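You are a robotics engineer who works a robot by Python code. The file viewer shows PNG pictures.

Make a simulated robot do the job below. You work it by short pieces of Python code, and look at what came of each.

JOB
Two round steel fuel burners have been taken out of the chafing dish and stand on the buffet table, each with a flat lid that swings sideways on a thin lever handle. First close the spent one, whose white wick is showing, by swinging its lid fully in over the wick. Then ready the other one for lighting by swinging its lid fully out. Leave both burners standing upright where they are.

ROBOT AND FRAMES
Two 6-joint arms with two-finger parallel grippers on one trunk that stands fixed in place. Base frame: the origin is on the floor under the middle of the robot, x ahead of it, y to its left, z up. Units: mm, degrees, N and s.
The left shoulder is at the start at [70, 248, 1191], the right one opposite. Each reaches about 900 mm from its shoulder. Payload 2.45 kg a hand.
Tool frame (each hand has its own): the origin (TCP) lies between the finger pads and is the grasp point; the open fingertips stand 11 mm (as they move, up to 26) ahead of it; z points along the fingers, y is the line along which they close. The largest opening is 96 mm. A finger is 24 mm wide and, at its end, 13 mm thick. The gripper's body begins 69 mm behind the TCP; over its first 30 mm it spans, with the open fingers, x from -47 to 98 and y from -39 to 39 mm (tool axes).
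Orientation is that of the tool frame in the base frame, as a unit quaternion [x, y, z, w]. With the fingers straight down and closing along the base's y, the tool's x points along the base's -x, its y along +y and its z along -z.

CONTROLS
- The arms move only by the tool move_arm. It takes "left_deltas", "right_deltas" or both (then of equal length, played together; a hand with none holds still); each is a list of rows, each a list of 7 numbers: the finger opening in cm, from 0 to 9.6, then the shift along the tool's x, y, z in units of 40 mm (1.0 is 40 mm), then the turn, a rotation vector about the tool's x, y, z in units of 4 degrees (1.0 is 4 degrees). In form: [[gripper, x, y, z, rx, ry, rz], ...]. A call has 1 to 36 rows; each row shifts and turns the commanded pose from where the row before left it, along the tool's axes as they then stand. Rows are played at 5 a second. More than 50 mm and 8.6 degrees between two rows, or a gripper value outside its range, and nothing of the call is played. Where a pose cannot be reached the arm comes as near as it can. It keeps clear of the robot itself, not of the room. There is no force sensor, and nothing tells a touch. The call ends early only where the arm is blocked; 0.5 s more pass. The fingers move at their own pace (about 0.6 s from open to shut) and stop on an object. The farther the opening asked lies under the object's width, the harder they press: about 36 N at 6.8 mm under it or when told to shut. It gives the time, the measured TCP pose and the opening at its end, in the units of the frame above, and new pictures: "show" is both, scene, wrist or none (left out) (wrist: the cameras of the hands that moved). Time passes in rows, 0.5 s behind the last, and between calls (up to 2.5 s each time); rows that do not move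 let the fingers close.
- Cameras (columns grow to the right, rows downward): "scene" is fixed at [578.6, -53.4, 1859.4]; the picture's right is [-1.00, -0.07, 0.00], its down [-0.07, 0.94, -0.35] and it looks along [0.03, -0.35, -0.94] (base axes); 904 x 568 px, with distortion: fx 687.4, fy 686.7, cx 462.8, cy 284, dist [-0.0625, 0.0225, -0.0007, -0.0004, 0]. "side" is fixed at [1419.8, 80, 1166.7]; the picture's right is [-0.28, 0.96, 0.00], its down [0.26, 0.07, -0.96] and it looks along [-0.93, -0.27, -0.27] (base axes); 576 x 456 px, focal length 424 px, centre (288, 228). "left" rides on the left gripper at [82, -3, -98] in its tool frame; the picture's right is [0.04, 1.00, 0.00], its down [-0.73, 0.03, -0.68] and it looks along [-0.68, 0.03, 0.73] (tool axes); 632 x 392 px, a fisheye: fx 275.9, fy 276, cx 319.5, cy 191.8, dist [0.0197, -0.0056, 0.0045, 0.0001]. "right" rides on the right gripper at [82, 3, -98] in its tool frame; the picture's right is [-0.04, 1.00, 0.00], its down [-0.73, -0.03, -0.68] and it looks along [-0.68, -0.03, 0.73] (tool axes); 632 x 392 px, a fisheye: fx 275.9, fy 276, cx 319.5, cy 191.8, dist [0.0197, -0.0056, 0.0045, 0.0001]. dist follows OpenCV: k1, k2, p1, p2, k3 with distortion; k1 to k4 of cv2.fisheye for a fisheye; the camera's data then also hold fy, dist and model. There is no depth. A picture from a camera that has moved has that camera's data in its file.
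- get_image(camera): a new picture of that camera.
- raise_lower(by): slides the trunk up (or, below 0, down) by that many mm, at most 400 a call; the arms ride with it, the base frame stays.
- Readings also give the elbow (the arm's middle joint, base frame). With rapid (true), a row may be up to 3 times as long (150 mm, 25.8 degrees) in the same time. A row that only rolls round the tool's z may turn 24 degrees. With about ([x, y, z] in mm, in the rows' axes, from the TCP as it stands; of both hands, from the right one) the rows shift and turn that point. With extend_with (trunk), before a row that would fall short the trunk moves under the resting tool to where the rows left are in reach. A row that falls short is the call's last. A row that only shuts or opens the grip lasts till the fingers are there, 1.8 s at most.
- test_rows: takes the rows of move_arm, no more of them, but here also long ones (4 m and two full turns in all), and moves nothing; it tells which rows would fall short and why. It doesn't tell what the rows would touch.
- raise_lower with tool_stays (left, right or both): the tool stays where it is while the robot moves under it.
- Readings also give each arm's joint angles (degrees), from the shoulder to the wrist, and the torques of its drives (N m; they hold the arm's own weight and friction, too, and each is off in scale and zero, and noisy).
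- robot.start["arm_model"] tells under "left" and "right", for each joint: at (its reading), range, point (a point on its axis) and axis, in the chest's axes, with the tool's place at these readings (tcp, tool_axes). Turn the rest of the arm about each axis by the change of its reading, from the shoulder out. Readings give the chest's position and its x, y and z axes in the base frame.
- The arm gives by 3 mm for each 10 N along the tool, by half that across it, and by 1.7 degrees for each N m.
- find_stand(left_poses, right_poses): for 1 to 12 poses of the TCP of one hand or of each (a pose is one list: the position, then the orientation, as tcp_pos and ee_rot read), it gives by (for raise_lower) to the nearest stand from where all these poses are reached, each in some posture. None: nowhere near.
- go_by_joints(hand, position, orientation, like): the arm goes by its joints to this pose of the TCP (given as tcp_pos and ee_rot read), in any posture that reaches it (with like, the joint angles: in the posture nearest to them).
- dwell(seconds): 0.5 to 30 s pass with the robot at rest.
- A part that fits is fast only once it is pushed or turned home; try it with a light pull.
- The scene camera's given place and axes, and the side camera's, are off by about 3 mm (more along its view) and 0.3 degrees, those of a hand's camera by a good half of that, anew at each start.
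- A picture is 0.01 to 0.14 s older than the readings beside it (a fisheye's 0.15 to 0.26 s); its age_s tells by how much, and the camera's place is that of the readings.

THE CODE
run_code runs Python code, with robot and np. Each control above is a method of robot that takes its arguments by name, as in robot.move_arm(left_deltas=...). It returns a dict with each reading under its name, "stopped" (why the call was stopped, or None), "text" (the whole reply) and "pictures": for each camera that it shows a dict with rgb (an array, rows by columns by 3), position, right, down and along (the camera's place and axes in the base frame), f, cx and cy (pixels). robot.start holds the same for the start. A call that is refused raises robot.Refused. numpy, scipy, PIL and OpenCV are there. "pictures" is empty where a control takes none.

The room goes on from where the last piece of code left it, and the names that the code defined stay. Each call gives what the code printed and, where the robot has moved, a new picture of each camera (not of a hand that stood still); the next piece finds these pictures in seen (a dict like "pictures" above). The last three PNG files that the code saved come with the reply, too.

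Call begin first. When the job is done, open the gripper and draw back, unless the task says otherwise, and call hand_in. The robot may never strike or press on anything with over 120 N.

Request:
begin()

```text
The code runs in /workdir/runs/start0.
t: 0.0
left_tcp_pos: [680.2, 247.7, 1028.1]
left_ee_rot: [0.001, 1.0, 0.001, 0.001]
left_grip_width: 96.0
left_joint angles: [124.7, 0.0, 0.0, 67.4, 0.0, -57.1, 0.0]
left_joint torques: [26.74, -2.38, -1.23, -8.66, 0.09, 0.08, 0.32]
left_elbow: [399.5, 246.8, 1379.4]
right_tcp_pos: [362.8, -400.8, 1027.9]
right_ee_rot: [0.0, 1.0, 0.001, 0.0]
right_grip_width: 95.9
right_joint angles: [169.3, 56.4, 0.0, 134.3, -72.6, -59.1, 42.7]
right_joint torques: [9.3, -12.59, 0.12, -3.48, -0.03, -0.02, 0.05]
right_elbow: [139.5, -562.1, 1389.2]
trunk travel left (down, up): [-675.0, 165.0]
chest position: [4.3, -2.2, 1190.6]
chest axes: [[1.0, -0.0002, -0.0036], [0.0002, 1.0, 0.0012], [0.0036, -0.0012, 1.0]]
at 0 s; pictures: scene, right, left, side
```

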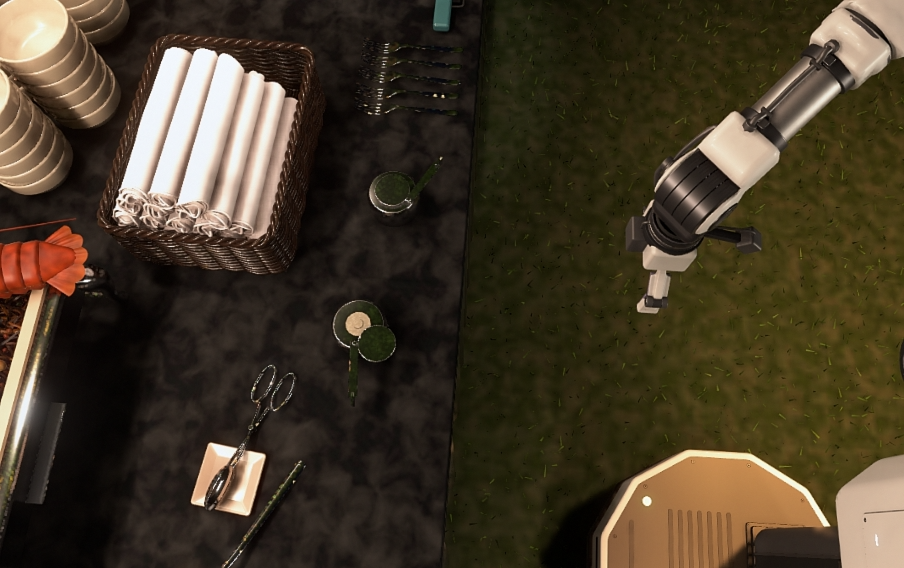

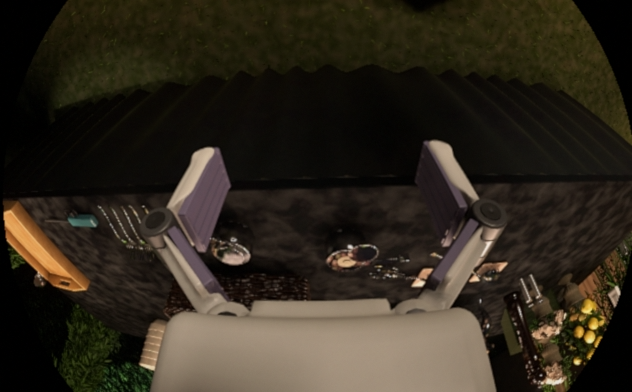

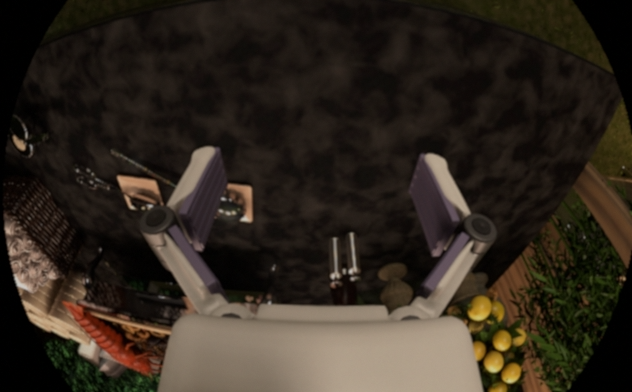

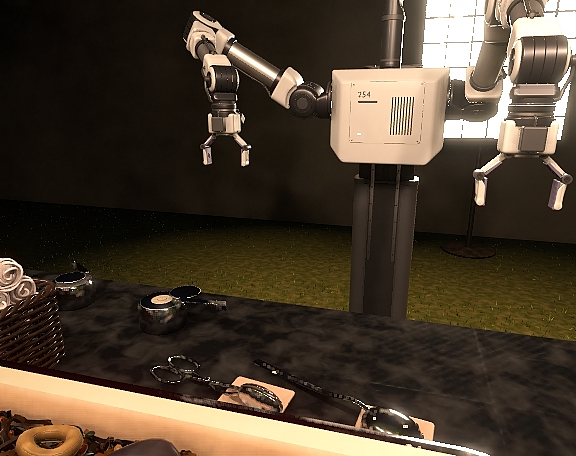

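```python
from PIL import Image
import cv2, json
print(robot.start.keys())
P=robot.start['pictures']
for k,v in P.items():
    print(k,{a:(b if a!='rgb' else b.shape) for a,b in v.items()})
def crop(p,box,s,name,gamma=0.7):
    im=p['rgb'] if isinstance(p,dict) else p
    im=(255*(im.astype(float)/255)**gamma).astype(np.uint8)
    I=Image.fromarray(im).crop(box)
    I=I.resize((int(I.width*s),int(I.height*s)),Image.BICUBIC); I.save(name)
crop(P['scene'],(310,280,430,420),7,'a.png')
crop(P['scene'],(345,140,465,240),8,'b.png')
crop(P['side'],(40,240,250,350),5,'c.png')
print(robot.start['arm_model'])
```

```text
dict_keys(['stopped', 'text', 't', 'left_tcp_pos', 'left_ee_rot', 'left_grip_width', 'left_joint angles', 'left_joint torques', 'left_elbow', 'right_tcp_pos', 'right_ee_rot', 'right_grip_width', 'right_joint angles', 'right_joint torques', 'right_elbow', 'trunk travel left (down, up)', 'chest position', 'chest axes', 'pictures', 'arm_model'])
scene {'position': array([ 578.6,  -53.4, 1859.4]), 'right': array([-0.9973, -0.073 ,  0.    ]), 'down': array([-0.0684,  0.935 , -0.3479]), 'along': array([ 0.0254, -0.3469, -0.9375]), 'f': 687.4, 'cx': 462.8, 'cy': 284.0, 'fy': 686.7, 'dist': array([-0.0625,  0.0225, -0.0007, -0.0004,  0.    ]), 'model': 'radial', 'age_s': 0.025, 'rgb': (568, 904, 3)}
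right {'position': array([ 281.3, -397.6, 1128.2]), 'right': array([0.0383, 0.9993, 0.0022]), 'down': array([ 0.7339, -0.0296,  0.6787]), 'along': array([ 0.6783, -0.0244, -0.7345]), 'f': 275.9, 'cx': 319.5, 'cy': 191.8, 'fy': 276.0, 'dist': array([ 0.0197, -0.0056,  0.0045,  0.0001]), 'model': 'fisheye', 'age_s': 0.186, 'rgb': (392, 632, 3)}
left {'position': array([ 598.6,  243.2, 1126.7]), 'right': array([-0.0401,  0.9992,  0.002 ]), 'down': array([0.7332, 0.028 , 0.6793]), 'along': array([ 0.6788,  0.0287, -0.7338]), 'f': 275.9, 'cx': 319.5, 'cy': 191.8, 'fy': 276.0, 'dist': array([ 0.0197, -0.0056,  0.0045,  0.0001]), 'model': 'fisheye', 'age_s': 0.227, 'rgb': (392, 632, 3)}
side {'position': array([1419.8,   80. , 1166.7]), 'right': array([-0.277 ,  0.9609,  0.    ]), 'down': array([ 0.2602,  0.075 , -0.9626]), 'along': array([-0.925 , -0.2667, -0.2708]), 'f': 424.1, 'cx': 288.0, 'cy': 228.0, 'age_s': 0.035, 'rgb': (456, 576, 3)}
{'left': {'at': [124.65, 0.03, 0.0, 67.36, -0.03, -57.08, 0.01], 'range': [[-66.0, 170.0], [-23.0, 147.0], [0.0, 0.0], [2.0, 144.0], [-164.0, 164.0], [-115.0, 115.0], [-172.0, 172.0]], 'point': [[65.7, 177.3, 0.3], [65.7, 249.7, 0.2], [158.2, 249.8, 64.6], [391.8, 250.1, 189.5], [492.4, 250.1, 162.2], [670.9, 250.0, 48.4], [671.3, 249.9, -6.6]], 'axis': [[0.0, -1.0, 0.0012], [-0.5716, 0.001, 0.8206], [0.0, 0.0, 0.0], [-0.0004, 1.0, -0.0015], [-0.8434, 0.0004, 0.5374], [0.0001, -1.0, 0.001], [-0.0072, 0.001, 1.0]], 'slides': [False, False, False, False, False, False, False], 'tcp': [672.4, 249.8, -158.1], 'tool_axes': [[-1.0, -0.0003, -0.0072], [-0.0003, 1.0, -0.001], [0.0072, -0.001, -1.0]]}, 'right': {'at': [169.32, 56.41, 0.0, 134.32, -72.56, -59.07, 42.74], 'range': [[-66.0, 170.0], [-23.0, 147.0], [0.0, 0.0], [2.0, 144.0], [-164.0, 164.0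], [-115.0, 115.0], [-172.0, 172.0]], 'point': [[65.7, -174.5, 0.7], [65.7, -246.8, 0.8], [77.0, -340.6, 62.2], [134.0, -559.6, 199.9], [220.6, -520.2, 157.2], [354.6, -397.1, 49.1], [354.9, -397.2, -5.9]], 'axis': [[0.0, -1.0, 0.0012], [0.9833, -0.0002, -0.1818], [0.0, 0.0, 0.0], [0.1515, 0.5542, 0.8185], [0.6332, 0.5814, -0.5108], [0.6787, -0.7344, 0.0055], [0.0063, -0.0016, -1.0]], 'slides': [False, False, False, False, False, False, False], 'tcp': [355.9, -397.5, -157.5], 'tool_axes': [[-1.0, -0.0001, -0.0063], [-0.0001, 1.0, -0.0016], [0.0063, -0.0016, -1.0]]}}
at 0 s; pictures: a.png, b.png, c.png
```

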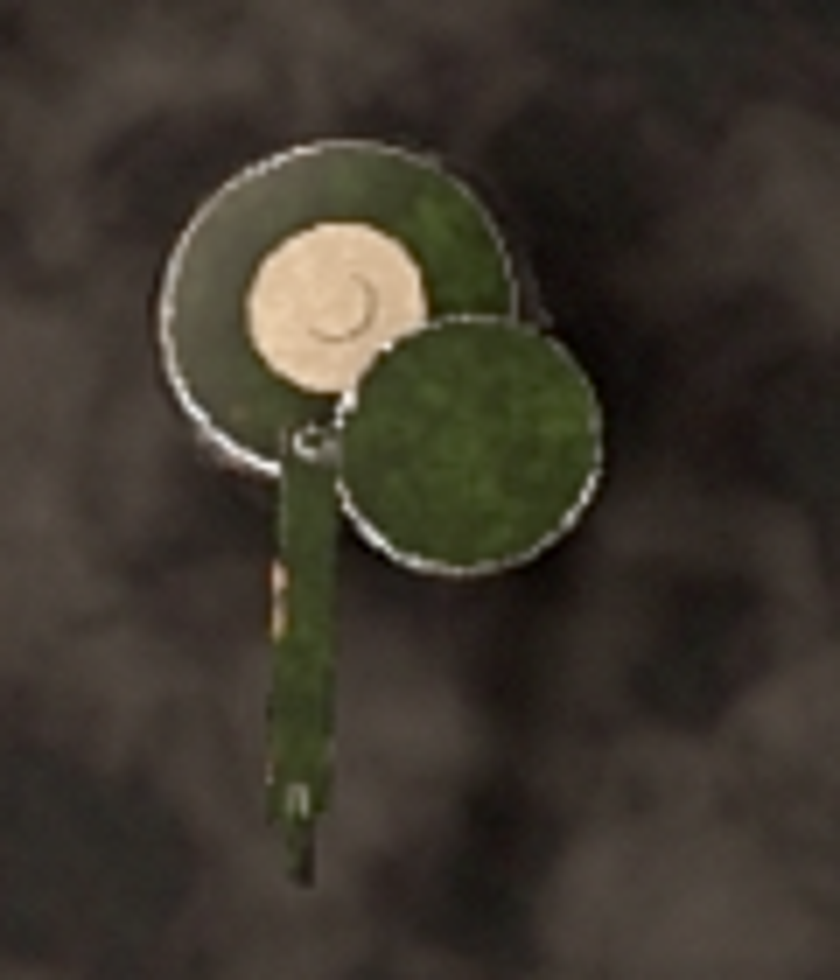

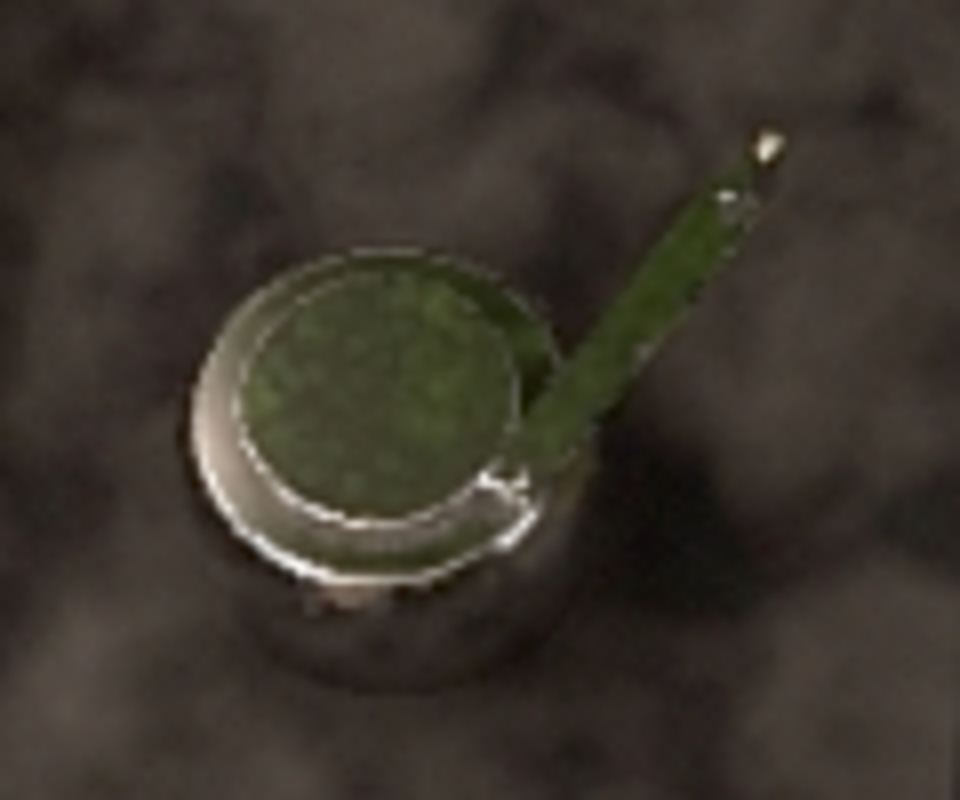

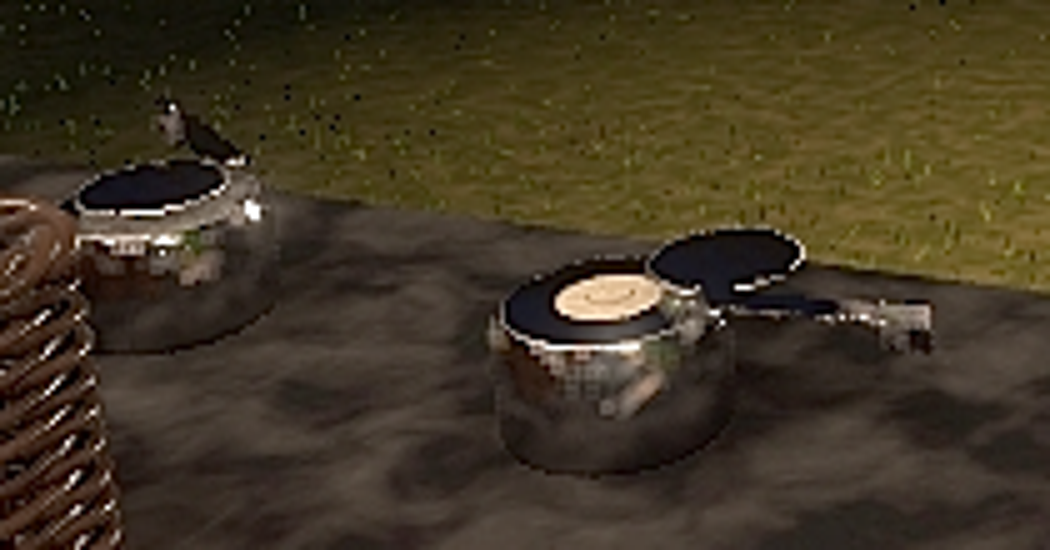

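```python
from scipy.spatial.transform import Rotation as Rot
from scipy.optimize import least_squares
np.set_printoptions(precision=1,suppress=True)
def Kof(p): return np.array([[p['f'],0,p['cx']],[0,p.get('fy',p['f']),p['cy']],[0,0,1.]])
def Rof(p): return np.array([p['right'],p['down'],p['along']],float)
def ray(p,uv):
    uv=np.array(uv,float).reshape(-1,1,2)
    if p.get('model')=='fisheye': n=cv2.fisheye.undistortPoints(uv,Kof(p),np.array(p['dist'],float))
    else: n=cv2.undistortPoints(uv,Kof(p),np.array(p.get('dist',np.zeros(5)),float))
    n=n.reshape(-1,2); d=np.c_[n,np.ones(len(n))]@Rof(p); d/=np.linalg.norm(d,axis=1)[:,None]
    return d.squeeze()
def proj(p,X):
    X=np.array(X,float).reshape(-1,3); c=(X-p['position'])@Rof(p).T
    if p.get('model')=='fisheye':
        r=np.hypot(c[:,0],c[:,1]); th=np.arctan2(r,c[:,2]); k=p['dist']
        td=th*(1+k[0]*th**2+k[1]*th**4+k[2]*th**6+k[3]*th**8)
        return np.c_[p['f']*td*c[:,0]/r+p['cx'],p['fy']*td*c[:,1]/r+p['cy']].squeeze()
    u,_=cv2.projectPoints(c,np.zeros(3),np.zeros(3),Kof(p),np.array(p.get('dist',np.zeros(5)),float))
    return u.reshape(-1,2).squeeze()
def onz(p,uv,z):
    d=np.atleast_2d(ray(p,uv)); t=(z-p['position'][2])/d[:,2]
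    return (p['position']+d*t[:,None]).squeeze()
def tri(*obs):
    A=np.zeros((3,3));b=np.zeros(3)
    for p,uv in obs:
        d=ray(p,uv);M=np.eye(3)-np.outer(d,d);A+=M;b+=M@p['position']
    X=np.linalg.solve(A,b)
    return X,[round(float(np.linalg.norm(np.cross(X-p['position'],ray(p,uv)))),1) for p,uv in obs]
def uc(box,s,x,y): return (box[0]+x/s-0.5,box[1]+y/s-0.5)
a=lambda x,y:uc((310,280),7,x,y)
b=lambda x,y:uc((345,140),8,x,y)
c=lambda x,y:uc((40,240),5,x,y)
S,D=P['scene'],P['side']
print('wick',tri((S,a(338,308)),(D,c(609,297))))
print('lidA',tri((S,a(468,445)),(D,c(725,260))))
print('tipA',tri((S,a(303,880)),(D,c(932,305))))
print('lidB',tri((S,b(378,398)),(D,c(152,188))))
print('tipB',tri((S,b(770,140)),(D,c(168,103))))
```

```text
wick (array([ 768.6, -361.1,  814.7]), [0.2, 0.2])
lidA (array([ 734.7, -330. ,  819.3]), [0.2, 0.2])
tipA (array([ 758.6, -229.8,  824. ]), [0.8, 0.8])
lidB (array([ 739.7, -600.1,  821.2]), [0.2, 0.2])
tipB (array([ 660.6, -664.5,  826.1]), [1.8, 1.8])
at 0 s; pictures: none, as the robot has not moved
```

```python
R0=np.diag([-1.,1,-1])
def Rz(d): return Rot.from_euler('z',d,degrees=True).as_matrix()
def Ry(d): return Rot.from_euler('y',d,degrees=True).as_matrix()
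def down(yaw,pitch=0): return Rz(yaw)@Ry(pitch)@R0
st={h:[np.array(robot.start[h+'_tcp_pos'],float),Rot.from_quat(robot.start[h+'_ee_rot']).as_matrix(),9.6] for h in('left','right')}
def mkrows(h,wps,step=30,ang=6):
    p,R,g=st[h]; rows=[]
    for (p1,R1,g1) in wps:
        p1=np.array(p1,float); rv=Rot.from_matrix(R.T@R1).as_rotvec(degrees=True)
        n=max(1,int(np.ceil(max(np.linalg.norm(p1-p)/step,np.linalg.norm(rv)/ang)-1e-6)))
        dp=(p1-p)/n; dR=Rot.from_rotvec(rv/n,degrees=True).as_matrix()
        for i in range(n):
            rows.append([float(g1)]+list(map(float,R.T@dp/40))+list(map(float,rv/n/4))); R=R@dR
        p=p1;R=R1;g=g1
    return rows,[p,R,g]
last={}
def report(r,h):
    p=np.array(r[h+'_tcp_pos']);R=Rot.from_quat(r[h+'_ee_rot']).as_matrix()
    print(h,'t',r['t'],'stopped',r['stopped'],'pos',p,'err',p-st[h][0],'roterr',Rot.from_matrix(R@st[h][1].T).as_rotvec(degrees=True),'grip',r[h+'_grip_width'],'q',r[h+'_joint angles'],'tq',r[h+'_joint torques'])
def go(h,wps,step=30,ang=6,show=None,**kw):
    global last
    rows,end=mkrows(h,wps,step,ang)
    for i in range(0,len(rows),36):
        k=dict(kw); 
        if show and i+36>=len(rows): k['show']=show
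        r=robot.move_arm(**{h+'_deltas':rows[i:i+36]},**k); last=r
        if r['stopped']:
            print('STOP',r['text']); st[h]=[np.array(r[h+'_tcp_pos']),Rot.from_quat(r[h+'_ee_rot']).as_matrix(),end[2]]; return r
    st[h]=end; report(r,h); return r
def test(h,wps,step=45,ang=8):
    rows,end=mkrows(h,wps,step,ang); print(len(rows),robot.test_rows(**{h+'_deltas':rows})['text'])
wps=[([600,-361,1000],down(0),9.6),([700,-330,900],down(0),9.6)]
test('right',wps)
print('pivA',onz(S,a(310,440),821),'pivB',onz(S,b(505,485),822))
for nm,pts,z in [('rimA',[a(160,310),a(518,300),a(340,140),a(300,473)],814),('lidA',[a(335,445),a(602,440),a(468,315),a(465,575)],820),('rimB',[b(192,420),b(565,400),b(385,248),b(375,585)],815),('lidB',[b(237,405),b(520,395),b(380,270),b(375,525)],821)]:
    print(nm,onz(S,pts,z))
```

```text
10 every row is in reach
pivA [ 769.8 -327.9  821. ] pivB [ 710.6 -581.2  822. ]
rimA [[ 809.  -357.6  814. ]
 [ 728.  -366.   814. ]
 [ 773.2 -401.3  814. ]
 [ 772.3 -322.   814. ]]
lidA [[ 764.2 -327.4  820. ]
 [ 704.7 -333.   820. ]
 [ 738.  -359.9  820. ]
 [ 731.7 -299.9  820. ]]
rimB [[ 779.8 -595.5  815. ]
 [ 700.8 -606.   815. ]
 [ 743.3 -640.1  815. ]
 [ 736.5 -559.3  815. ]]
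lidB [[ 769.6 -596.6  821. ]
 [ 709.7 -603.3  821. ]
 [ 742.8 -631.3  821. ]
 [ 737.1 -570.4  821. ]]
at 0 s; pictures: scene, side
```

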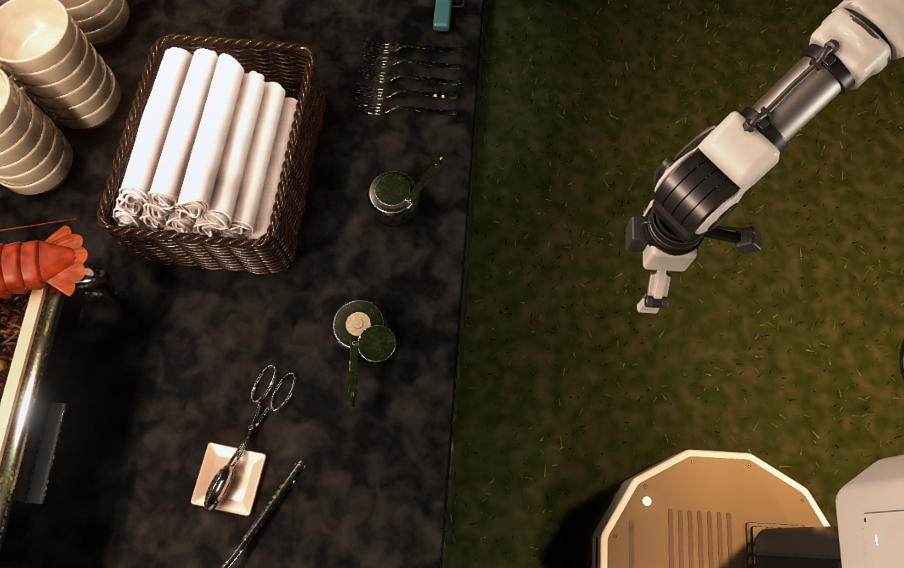

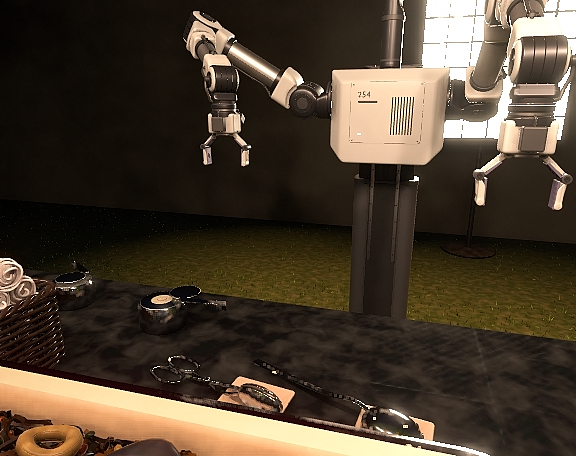

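```python
r=go('right',[([600,-361,1000],down(0),9.6),([720,-300,890],down(0),9.6)])
robot.dwell(seconds=0.5)
V1=robot.get_image(camera='right')['pictures']['right']
crop(V1,(170,100,470,300),4,'a.png')
```

```text
right t 4.2 stopped None pos [ 719.9 -296.1  892.6] err [-0.1  3.9  2.6] roterr [0.1 0.  0. ] grip 95.9 q [104.3, 4.7, 0.0, 48.4, -1.3, -55.6, -3.8] tq [25.91, 0.25, 0.08, -7.64, -0.02, -0.01, 0.11]
at 5 s; pictures: scene, right, side, a.png
```

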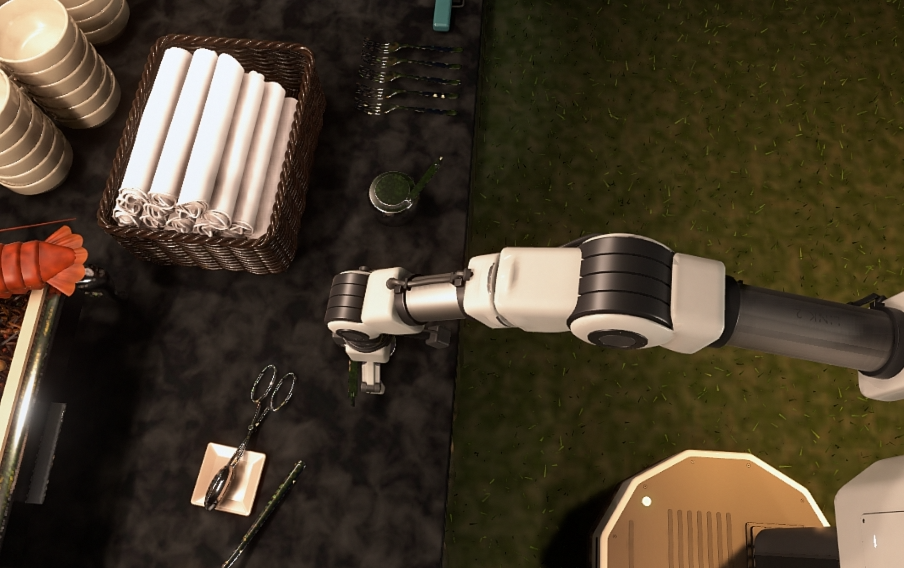

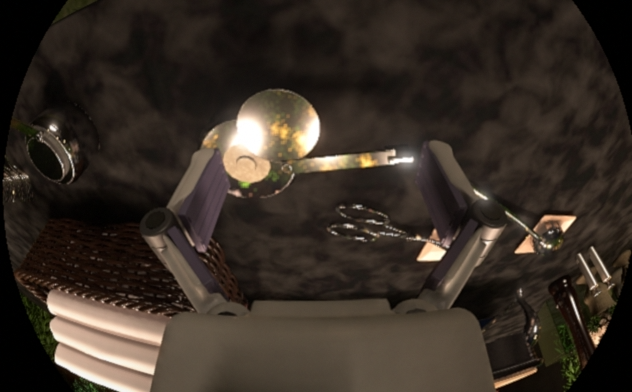

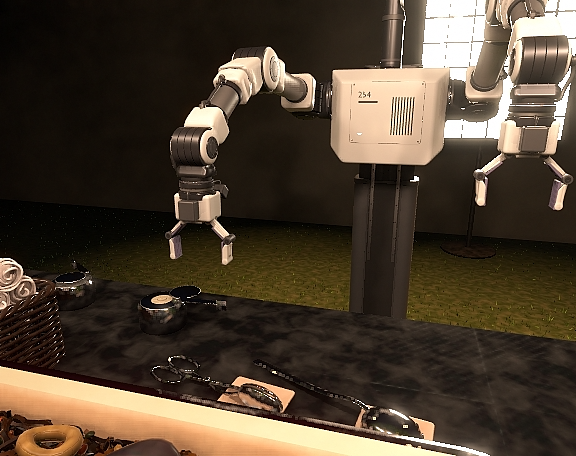

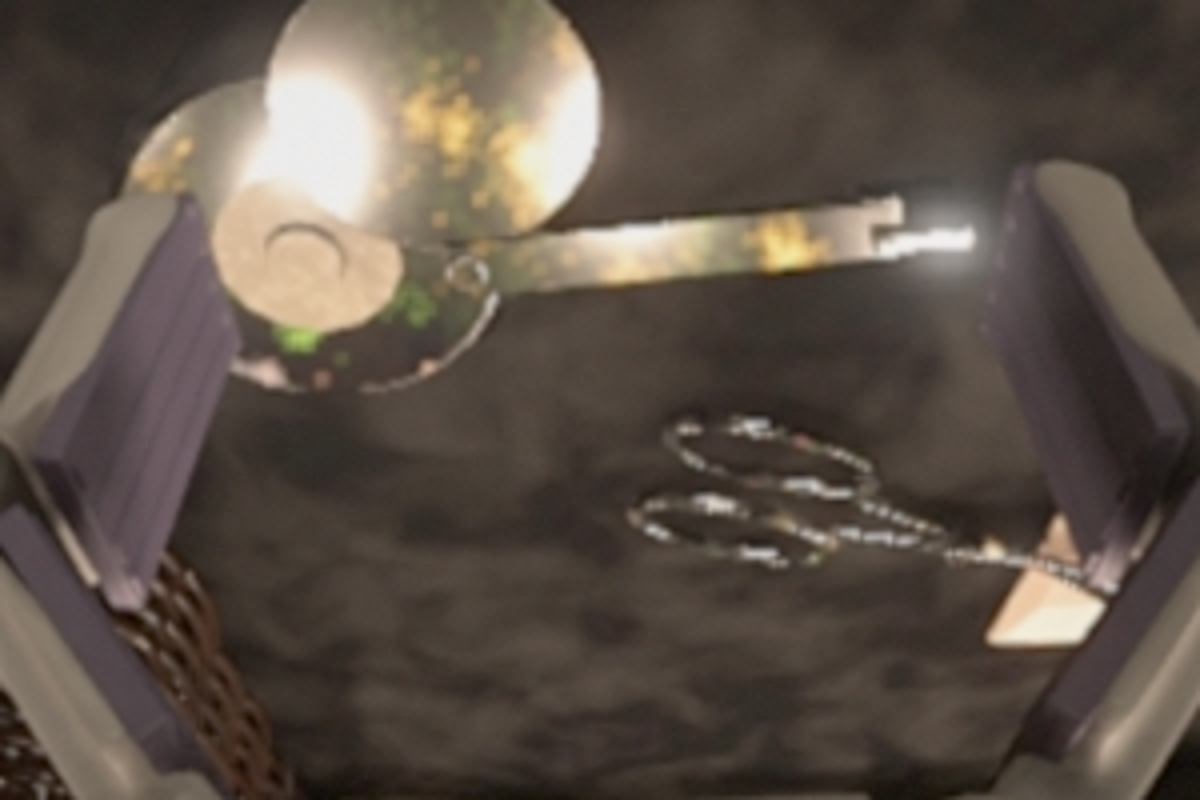

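```python
r=robot.dwell(seconds=0.5); report(r,'right'); print(r['chest position'],r['chest axes'])
v=lambda x,y:uc((170,100),4,x,y)
print('piv',tri((V1,v(467,273)),(S,a(310,440))))
print('wick',tri((V1,v(305,255)),(S,a(338,308)),(D,c(609,297))))
print('tip top',tri((V1,v(973,238)),(D,c(932,303))))
print('tab start top',tri((V1,v(882,248)),(S,a(298,790))))
for z in (818,820,822): print(z,onz(V1,[v(467,273),v(900,198),v(520,237),v(520,293),v(860,203),v(860,260)],z))
def pose(p,R): return list(map(float,p))+list(map(float,Rot.from_matrix(R).as_quat()))
def arc(piv,r,th,z): return np.array([piv[0]+r*np.cos(np.radians(th)),piv[1]+r*np.sin(np.radians(th)),z])
ps=[pose(arc((770,-328),92,t,820),down(t-180)) for t in (97,140,185)]+[pose(arc((711,-581),92,t,820),down(t-180)) for t in (240,190,140)]
print(robot.find_stand(right_poses=ps)['text'])
```

```text
right t 5.2 stopped None pos [ 721.2 -298.   892.4] err [1.2 2.  2.4] roterr [0.1 0.  0. ] grip 95.9 q [104.3, 4.7, 0.0, 48.4, -1.3, -55.6, -3.8] tq [26.3, -0.39, -0.4, -7.22, -0.05, 0.1, 0.09]
[6.6, 0.3, 1190.5] [[1.0, 0.0, -0.0052], [0.0, 1.0, 0.0002], [0.0052, -0.0002, 1.0]]
piv (array([ 770.3, -327.9,  817.3]), [1.0, 1.0])
wick (array([ 767.8, -361.2,  813.6]), [1.3, 0.9, 0.9])
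tip top (array([ 758.9, -229.6,  825.2]), [0.8, 0.8])
tab start top (array([ 761. , -247.5,  825.7]), [0.9, 0.9])
818 [[ 769.4 -326.7  818. ]
 [ 754.1 -242.4  818. ]
 [ 761.1 -315.5  818. ]
 [ 774.9 -316.7  818. ]
 [ 755.2 -250.2  818. ]
 [ 768.9 -248.8  818. ]]
820 [[ 767.9 -326.4  820. ]
 [ 752.8 -243.1  820. ]
 [ 759.7 -315.2  820. ]
 [ 773.3 -316.4  820. ]
 [ 753.8 -250.7  820. ]
 [ 767.3 -249.3  820. ]]
822 [[ 766.3 -326.   822. ]
 [ 751.4 -243.7  822. ]
 [ 758.3 -315.   822. ]
 [ 771.7 -316.2  822. ]
 [ 752.5 -251.3  822. ]
 [ 765.8 -249.8  822. ]]
by: None
at 5 s; pictures: scene, side
```

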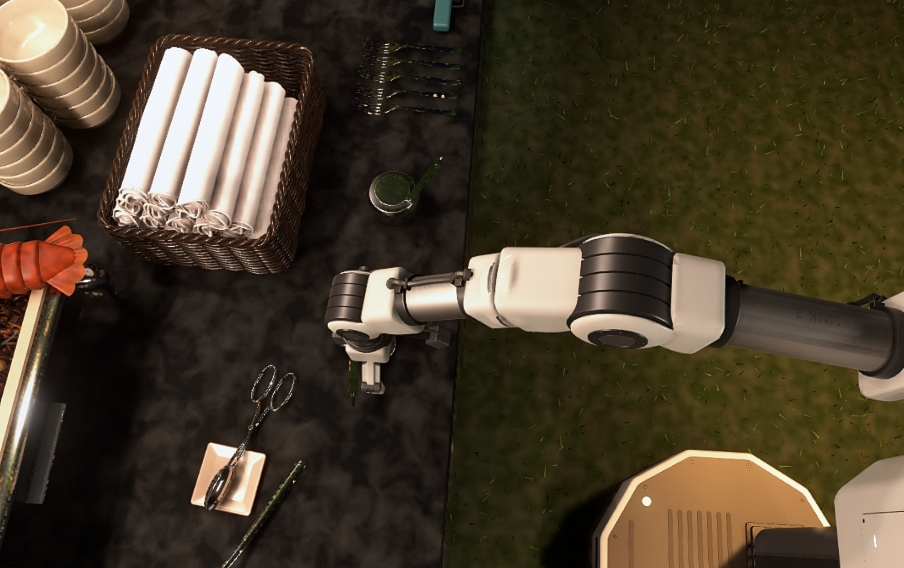

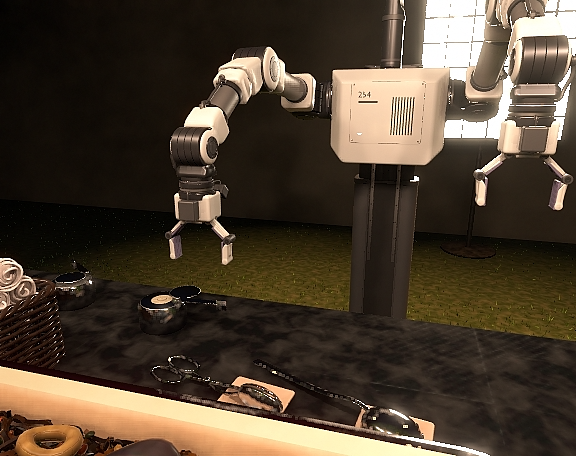

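```python
for p in ps: print(np.round(p[:3]),robot.find_stand(right_poses=[p])['text'])
print('A',robot.find_stand(right_poses=ps[:3])['text'])
print('B',robot.find_stand(right_poses=ps[3:])['text'])
# left hand reach to the bodies
for P_ in ([768,-361,790],[740,-600,790]):
  for yaw in (-30,-45,-60):
    for pit in (-45,-70):
        print(P_,yaw,pit,robot.find_stand(left_poses=[pose(P_,down(yaw,pit))])['text'])
```

```text
[ 759. -237.  820.] by: None
[ 700. -269.  820.] by: -100.0
[ 678. -336.  820.] by: -100.0
[ 665. -661.  820.] by: None
[ 620. -597.  820.] by: -100.0
[ 641. -522.  820.] by: -100.0
A by: None
B by: None
[768, -361, 790] -30 -45 by: None
[768, -361, 790] -30 -70 by: None
[768, -361, 790] -45 -45 by: None
[768, -361, 790] -45 -70 by: None
[768, -361, 790] -60 -45 by: None
[768, -361, 790] -60 -70 by: None
[740, -600, 790] -30 -45 by: None
[740, -600, 790] -30 -70 by: None
[740, -600, 790] -45 -45 by: None
[740, -600, 790] -45 -70 by: None
[740, -600, 790] -60 -45 by: None
[740, -600, 790] -60 -70 by: None
at 5 s; pictures: scene, side
```

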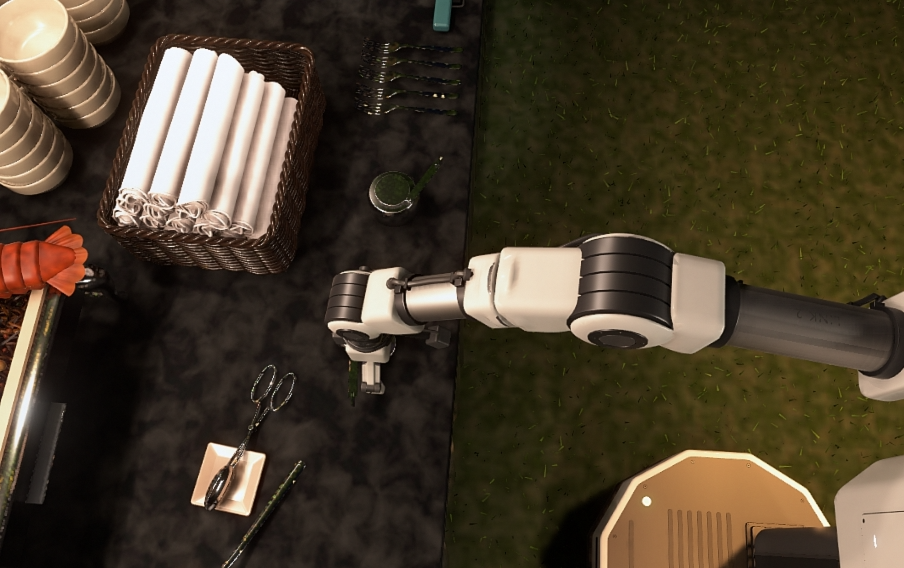

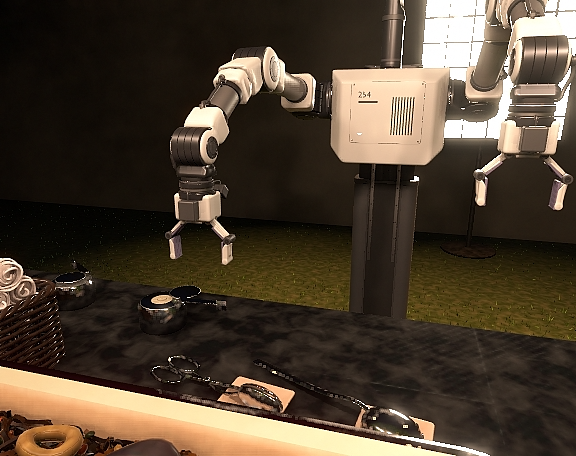

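```python
r=robot.raise_lower(by=-130,tool_stays='both'); report(r,'right'); report(r,'left')
def leanR(yaw,lean,az):
    # fingers lean toward azimuth az (away from the robot)
    return Rz(az)@Ry(-lean)@Rz(-az)@down(yaw)
print(leanR(-83,12,0)[:,2])
pA=np.array([770.,-328.])
wps=[(arc(pA,98,96.5,890),leanR(-83.5,13,0),3.0)]
test('right',wps+[(arc(pA,98,96.5,825),leanR(-83.5,13,0),3.0)])
```

```text
right t 7.8 stopped None pos [ 719.9 -299.6  894.5] err [-0.1  0.4  4.5] roterr [0.1 0.  0. ] grip 95.9 q [116.7, 4.8, 0.0, 50.9, -2.3, -65.6, -3.4] tq [24.6, -0.74, -0.2, -8.08, 0.07, 0.06, 0.13]
left t 7.8 stopped None pos [ 680.3  248.7 1028.5] err [0.1 1.  0.4] roterr [0.  0.1 0. ] grip 96.0 q [132.8, 0.0, 0.0, 59.1, -0.1, -73.4, 0.0] tq [25.14, -3.07, -2.17, -8.64, 0.09, 0.11, 0.25]
[ 0.2  0.  -1. ]
13 every row is in reach
at 8 s; pictures: scene, side
```

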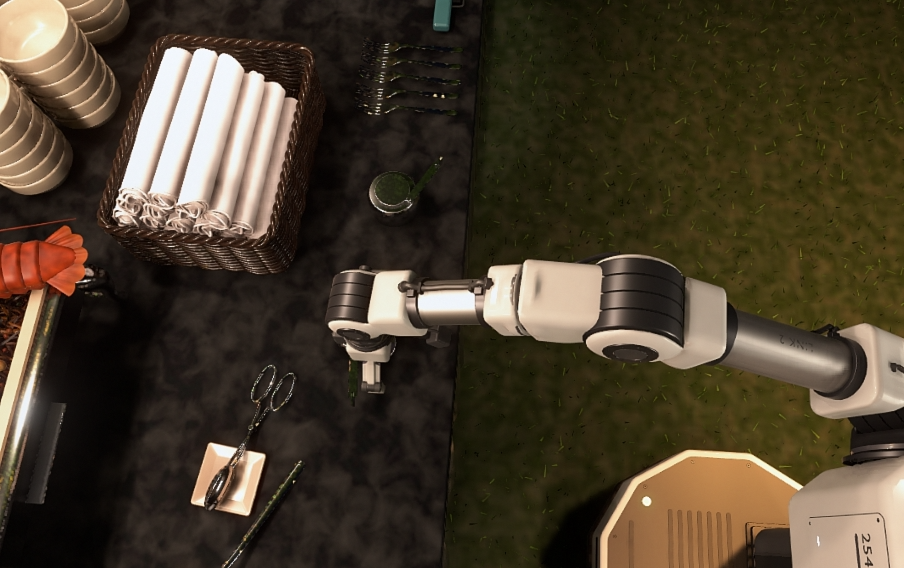

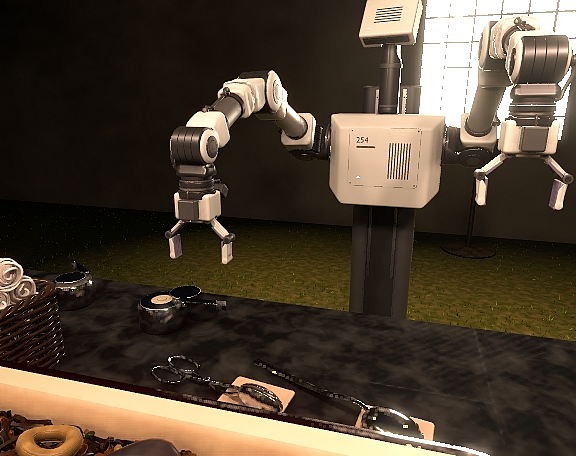

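```python
st['right'][0]=np.array(r['right_tcp_pos']); st['right'][1]=Rot.from_quat(r['right_ee_rot']).as_matrix()
r=go('right',[(arc(pA,98,96.5,875),leanR(-83.5,13,0),3.0)])
def look(h='right',t=1.0):
    r=robot.dwell(seconds=t); report(r,h)
    return robot.get_image(camera=h)['pictures'][h]
V2=look()
crop(V2,(200,110,440,310),4,'a.png')
print(proj(V2,[[770.3,-327.9,818],[758.9,-229.6,825.2],[761,-247.5,825.5],[768,-361.2,814]]))
```

```text
right t 11.1 stopped None pos [ 759.2 -228.6  874.9] err [ 0.3  2.  -0.1] roterr [-0.4 -0.   0.1] grip 30.6 q [116.5, -2.0, 0.0, 55.5, 0.2, -47.6, 85.2] tq [26.14, 0.36, -0.27, -7.79, -0.06, 0.32, 0.09]
right t 12.1 stopped None pos [ 759.1 -228.7  875. ] err [0.2 1.9 0. ] roterr [-0.4 -0.   0.2] grip 30.6 q [116.5, -2.0, 0.0, 55.6, 0.2, -47.5, 85.0] tq [25.96, 0.38, 0.13, -8.18, -0.02, 0.39, 0.12]
[[308.  222.8]
 [299.9 126.4]
 [302.2 150.9]
 [303.2 242.5]]
at 12 s; pictures: scene, right, side, a.png
```

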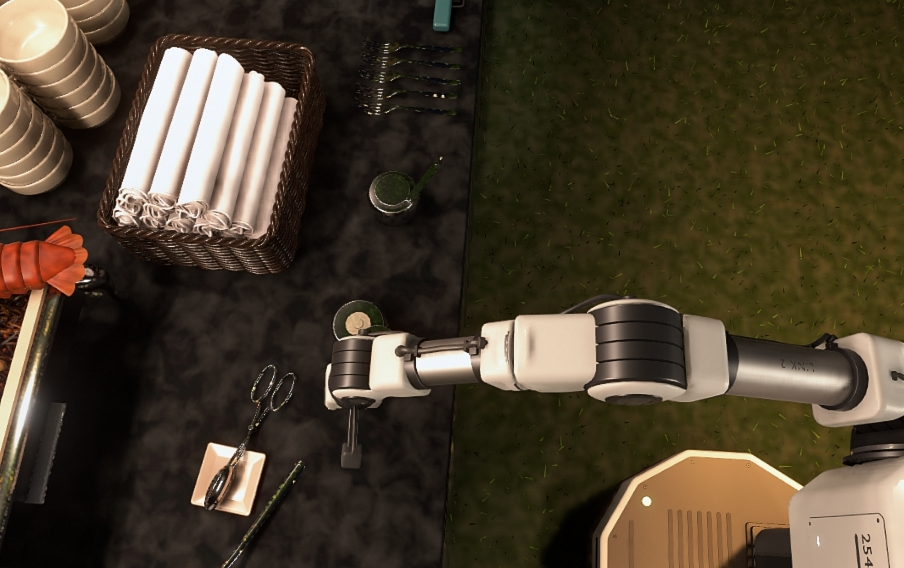

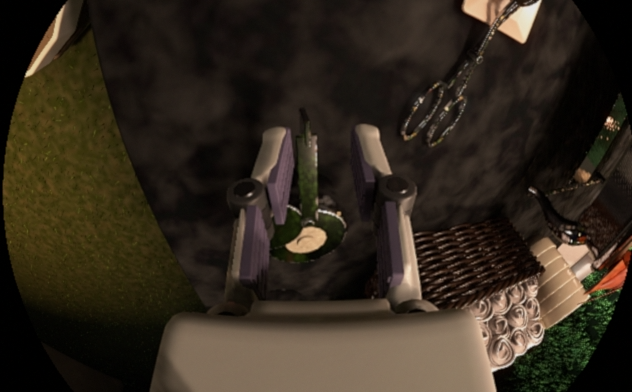

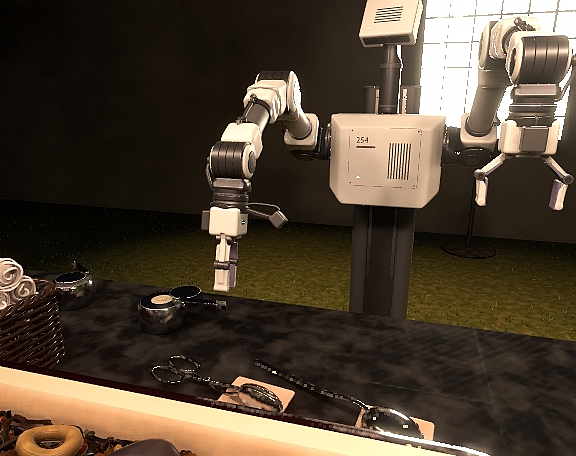

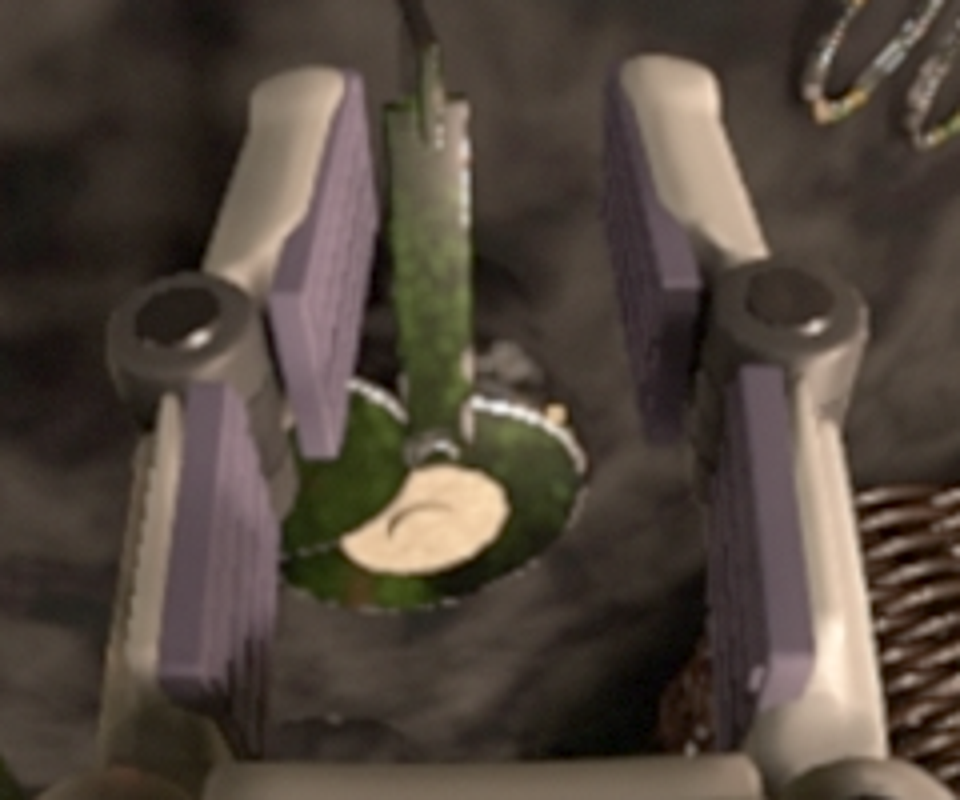

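```python
crop(V2,(275,95,355,275),7,'a.png',0.55)
w=lambda x,y:uc((200,110),4,x,y)
print('piv',tri((V1,v(467,273)),(V2,w(432,448))),tri((V1,v(467,273)),(V2,w(432,448)),(S,a(310,440))))
print('wick',tri((V1,v(305,255)),(V2,w(425,520))),tri((V1,v(305,255)),(V2,w(425,520)),(S,a(338,308)),(D,c(609,297))))
print('tab start',tri((V1,v(882,248)),(V2,w(438,145))))
print('tab end',tri((V1,v(973,238)),(V2,w(430,45))),tri((V1,v(973,238)),(V2,w(430,45)),(D,c(932,303))))
print('corner',tri((V1,v(900,198)),(V2,w(385,103))))
print('table', [ (z,onz(D,c(612,476),z)) for z in (760,765,770,775)])
print(V2['position'],V1['position'])
```

```text
piv (array([ 770. , -326.9,  817.3]), [0.0, 0.0]) (array([ 770.4, -327.9,  816.7]), [0.9, 0.3, 1.1])
wick (array([ 770.8, -362.7,  809. ]), [0.9, 0.9]) (array([ 768.9, -361. ,  812.8]), [1.6, 2.5, 0.5, 1.9])
tab start (array([ 765.1, -245.9,  821.2]), [1.3, 1.3])
tab end (array([ 762.9, -227.5,  821. ]), [1.2, 1.2]) (array([ 761.4, -228. ,  824.5]), [2.0, 2.4, 2.1])
corner (array([ 757.6, -241.7,  814.4]), [1.0, 1.0])
table [(760, array([ 803.6, -343. ,  760. ])), (765, array([ 811.2, -337.8,  765. ])), (770, array([ 818.8, -332.6,  770. ])), (775, array([ 826.4, -327.4,  775. ]))]
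[ 731.3 -147.3  967.2] [ 637.8 -295.   990.6]
at 12 s; pictures: a.png
```

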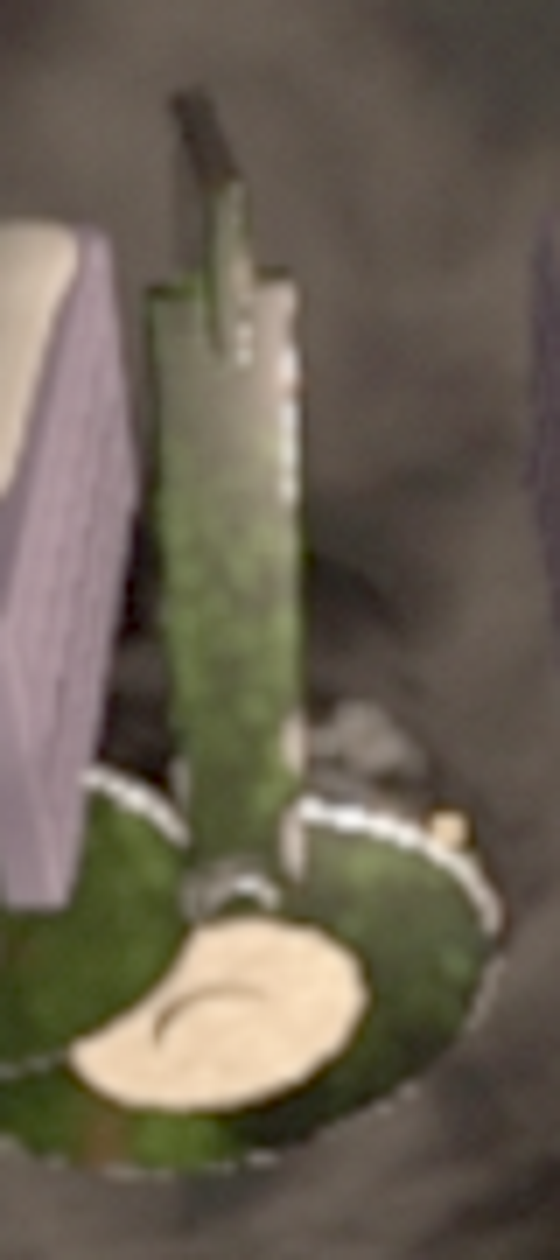

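```python
pA=np.array([770.3,-327.5])
def lev(piv,th,r,off,z):
    u=np.array([np.cos(np.radians(th)),np.sin(np.radians(th))]); n=np.array([-u[1],u[0]])
    return np.r_[piv+r*u+off*n,z]
r=go('right',[(lev(pA,94.5,96,2,850),leanR(-85.5,13,0),3.0),(lev(pA,94.5,96,2,826),leanR(-85.5,13,0),3.0)],step=10)
V3=look()
crop(V3,(200,110,440,310),4,'a.png',0.6)
crop(robot.get_image(camera='side')['pictures']['side'],(120,250,270,350),6,'b.png')
```

```text
right t 13.9 stopped None pos [ 760.5 -230.8  823.2] err [-0.3  1.2 -2.8] roterr [-0.4  0.2  0.1] grip 30.6 q [111.3, -1.8, 0.0, 53.9, 0.0, -44.4, 87.1] tq [26.75, 0.4, -0.01, -7.81, 0.05, 0.36, 0.19]
right t 14.9 stopped None pos [ 760.5 -230.8  823.3] err [-0.3  1.2 -2.7] roterr [-0.4  0.2  0.1] grip 30.6 q [111.3, -1.8, 0.0, 53.9, 0.0, -44.4, 87.1] tq [26.04, 0.26, -0.46, -7.55, 0.01, 0.29, 0.08]
at 15 s; pictures: scene, right, side, a.png, b.png
```

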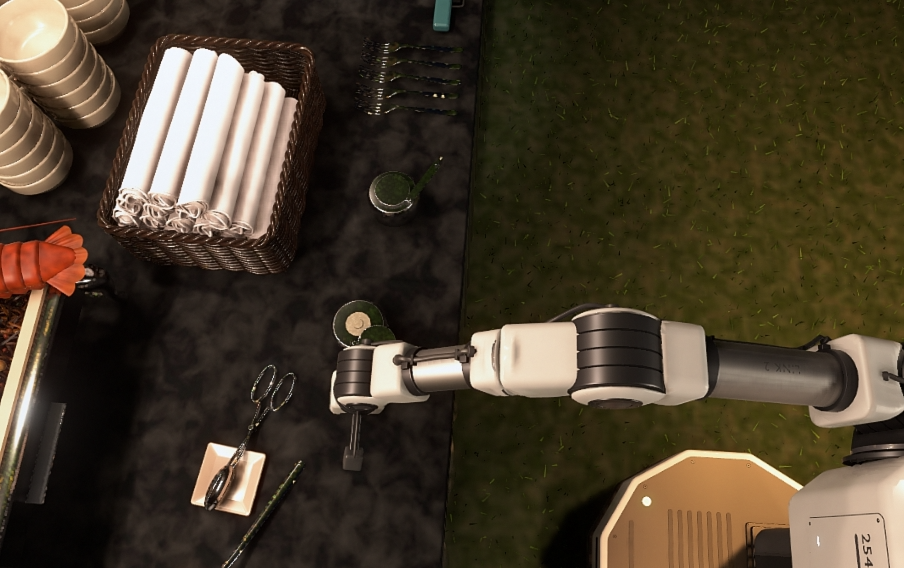

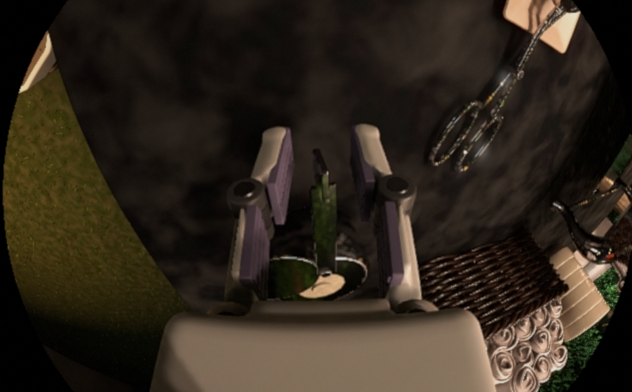

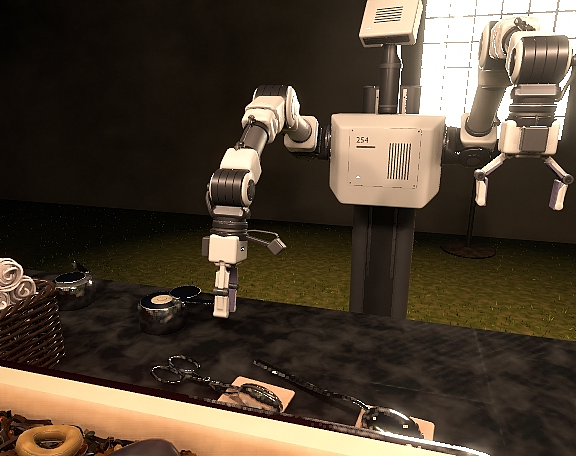

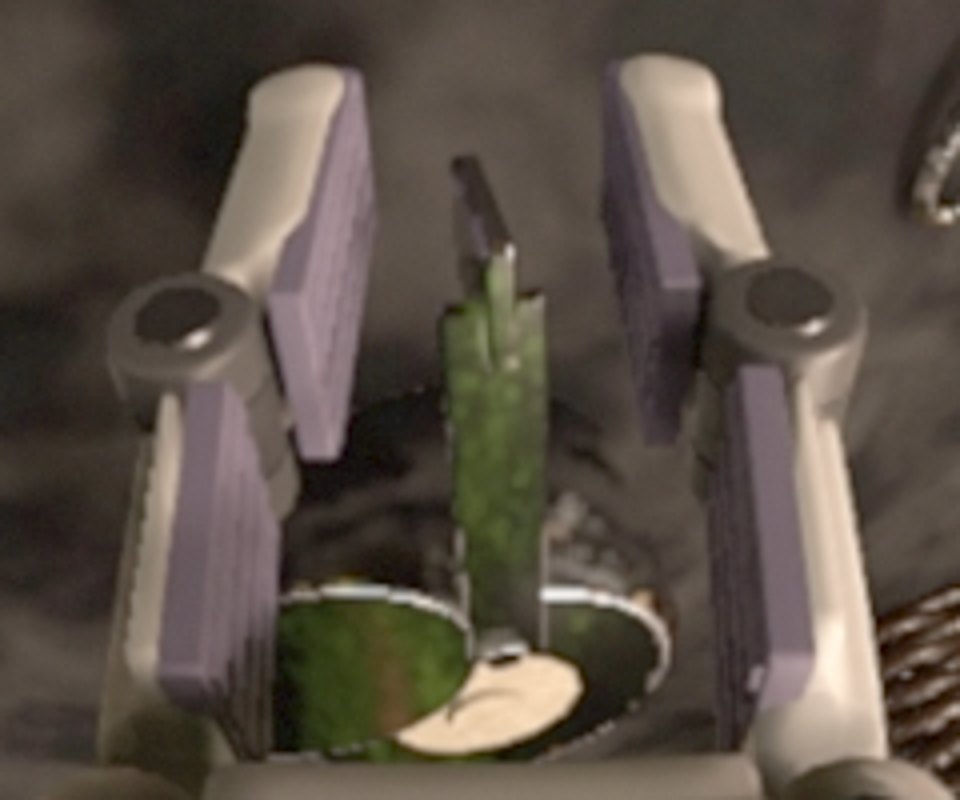

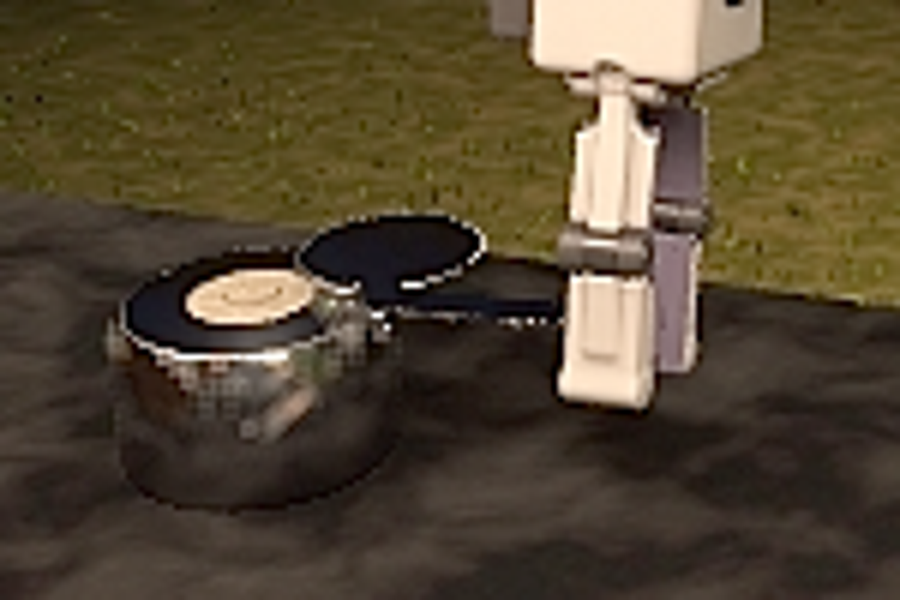

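```python
def leanA(th): return max(0,13*(1-(th-94.5)/55))
def wA(th,off=12.5,z=827): return (lev(pA,th,96,off,z),leanR(th-180,leanA(th),0),3.0)
def snaps(boxS=(310,280,430,420),boxD=(120,250,270,350)):
    global Sx,Dx
    Sx=robot.get_image(camera='scene')['pictures']['scene']; Dx=robot.get_image(camera='side')['pictures']['side']
    crop(Sx,boxS,7,'b.png'); crop(Dx,boxD,6,'c.png')
r=go('right',[wA(94.5)]+[wA(t) for t in np.arange(96,110.1,2)],step=4)
V4=look(t=0.5)
crop(V4,(200,110,440,310),4,'a.png',0.6); snaps()
```

```text
right t 17.4 stopped None pos [ 726.9 -239.7  827. ] err [1.2 1.9 0. ] roterr [-0.2  0.2 -0.1] grip 30.6 q [115.7, -0.9, 0.0, 63.2, 0.0, -43.1, 70.9] tq [25.25, -0.42, 0.15, -7.53, -0.04, 0.18, 0.21]
right t 17.9 stopped None pos [ 726.9 -239.6  827.1] err [1.2 2.  0.1] roterr [-0.2  0.2 -0.3] grip 30.6 q [115.7, -0.9, 0.0, 63.2, 0.0, -43.1, 71.0] tq [25.18, -0.63, -0.48, -7.48, -0.02, 0.18, 0.13]
at 18 s; pictures: scene, right, side, a.png, b.png, c.png
```

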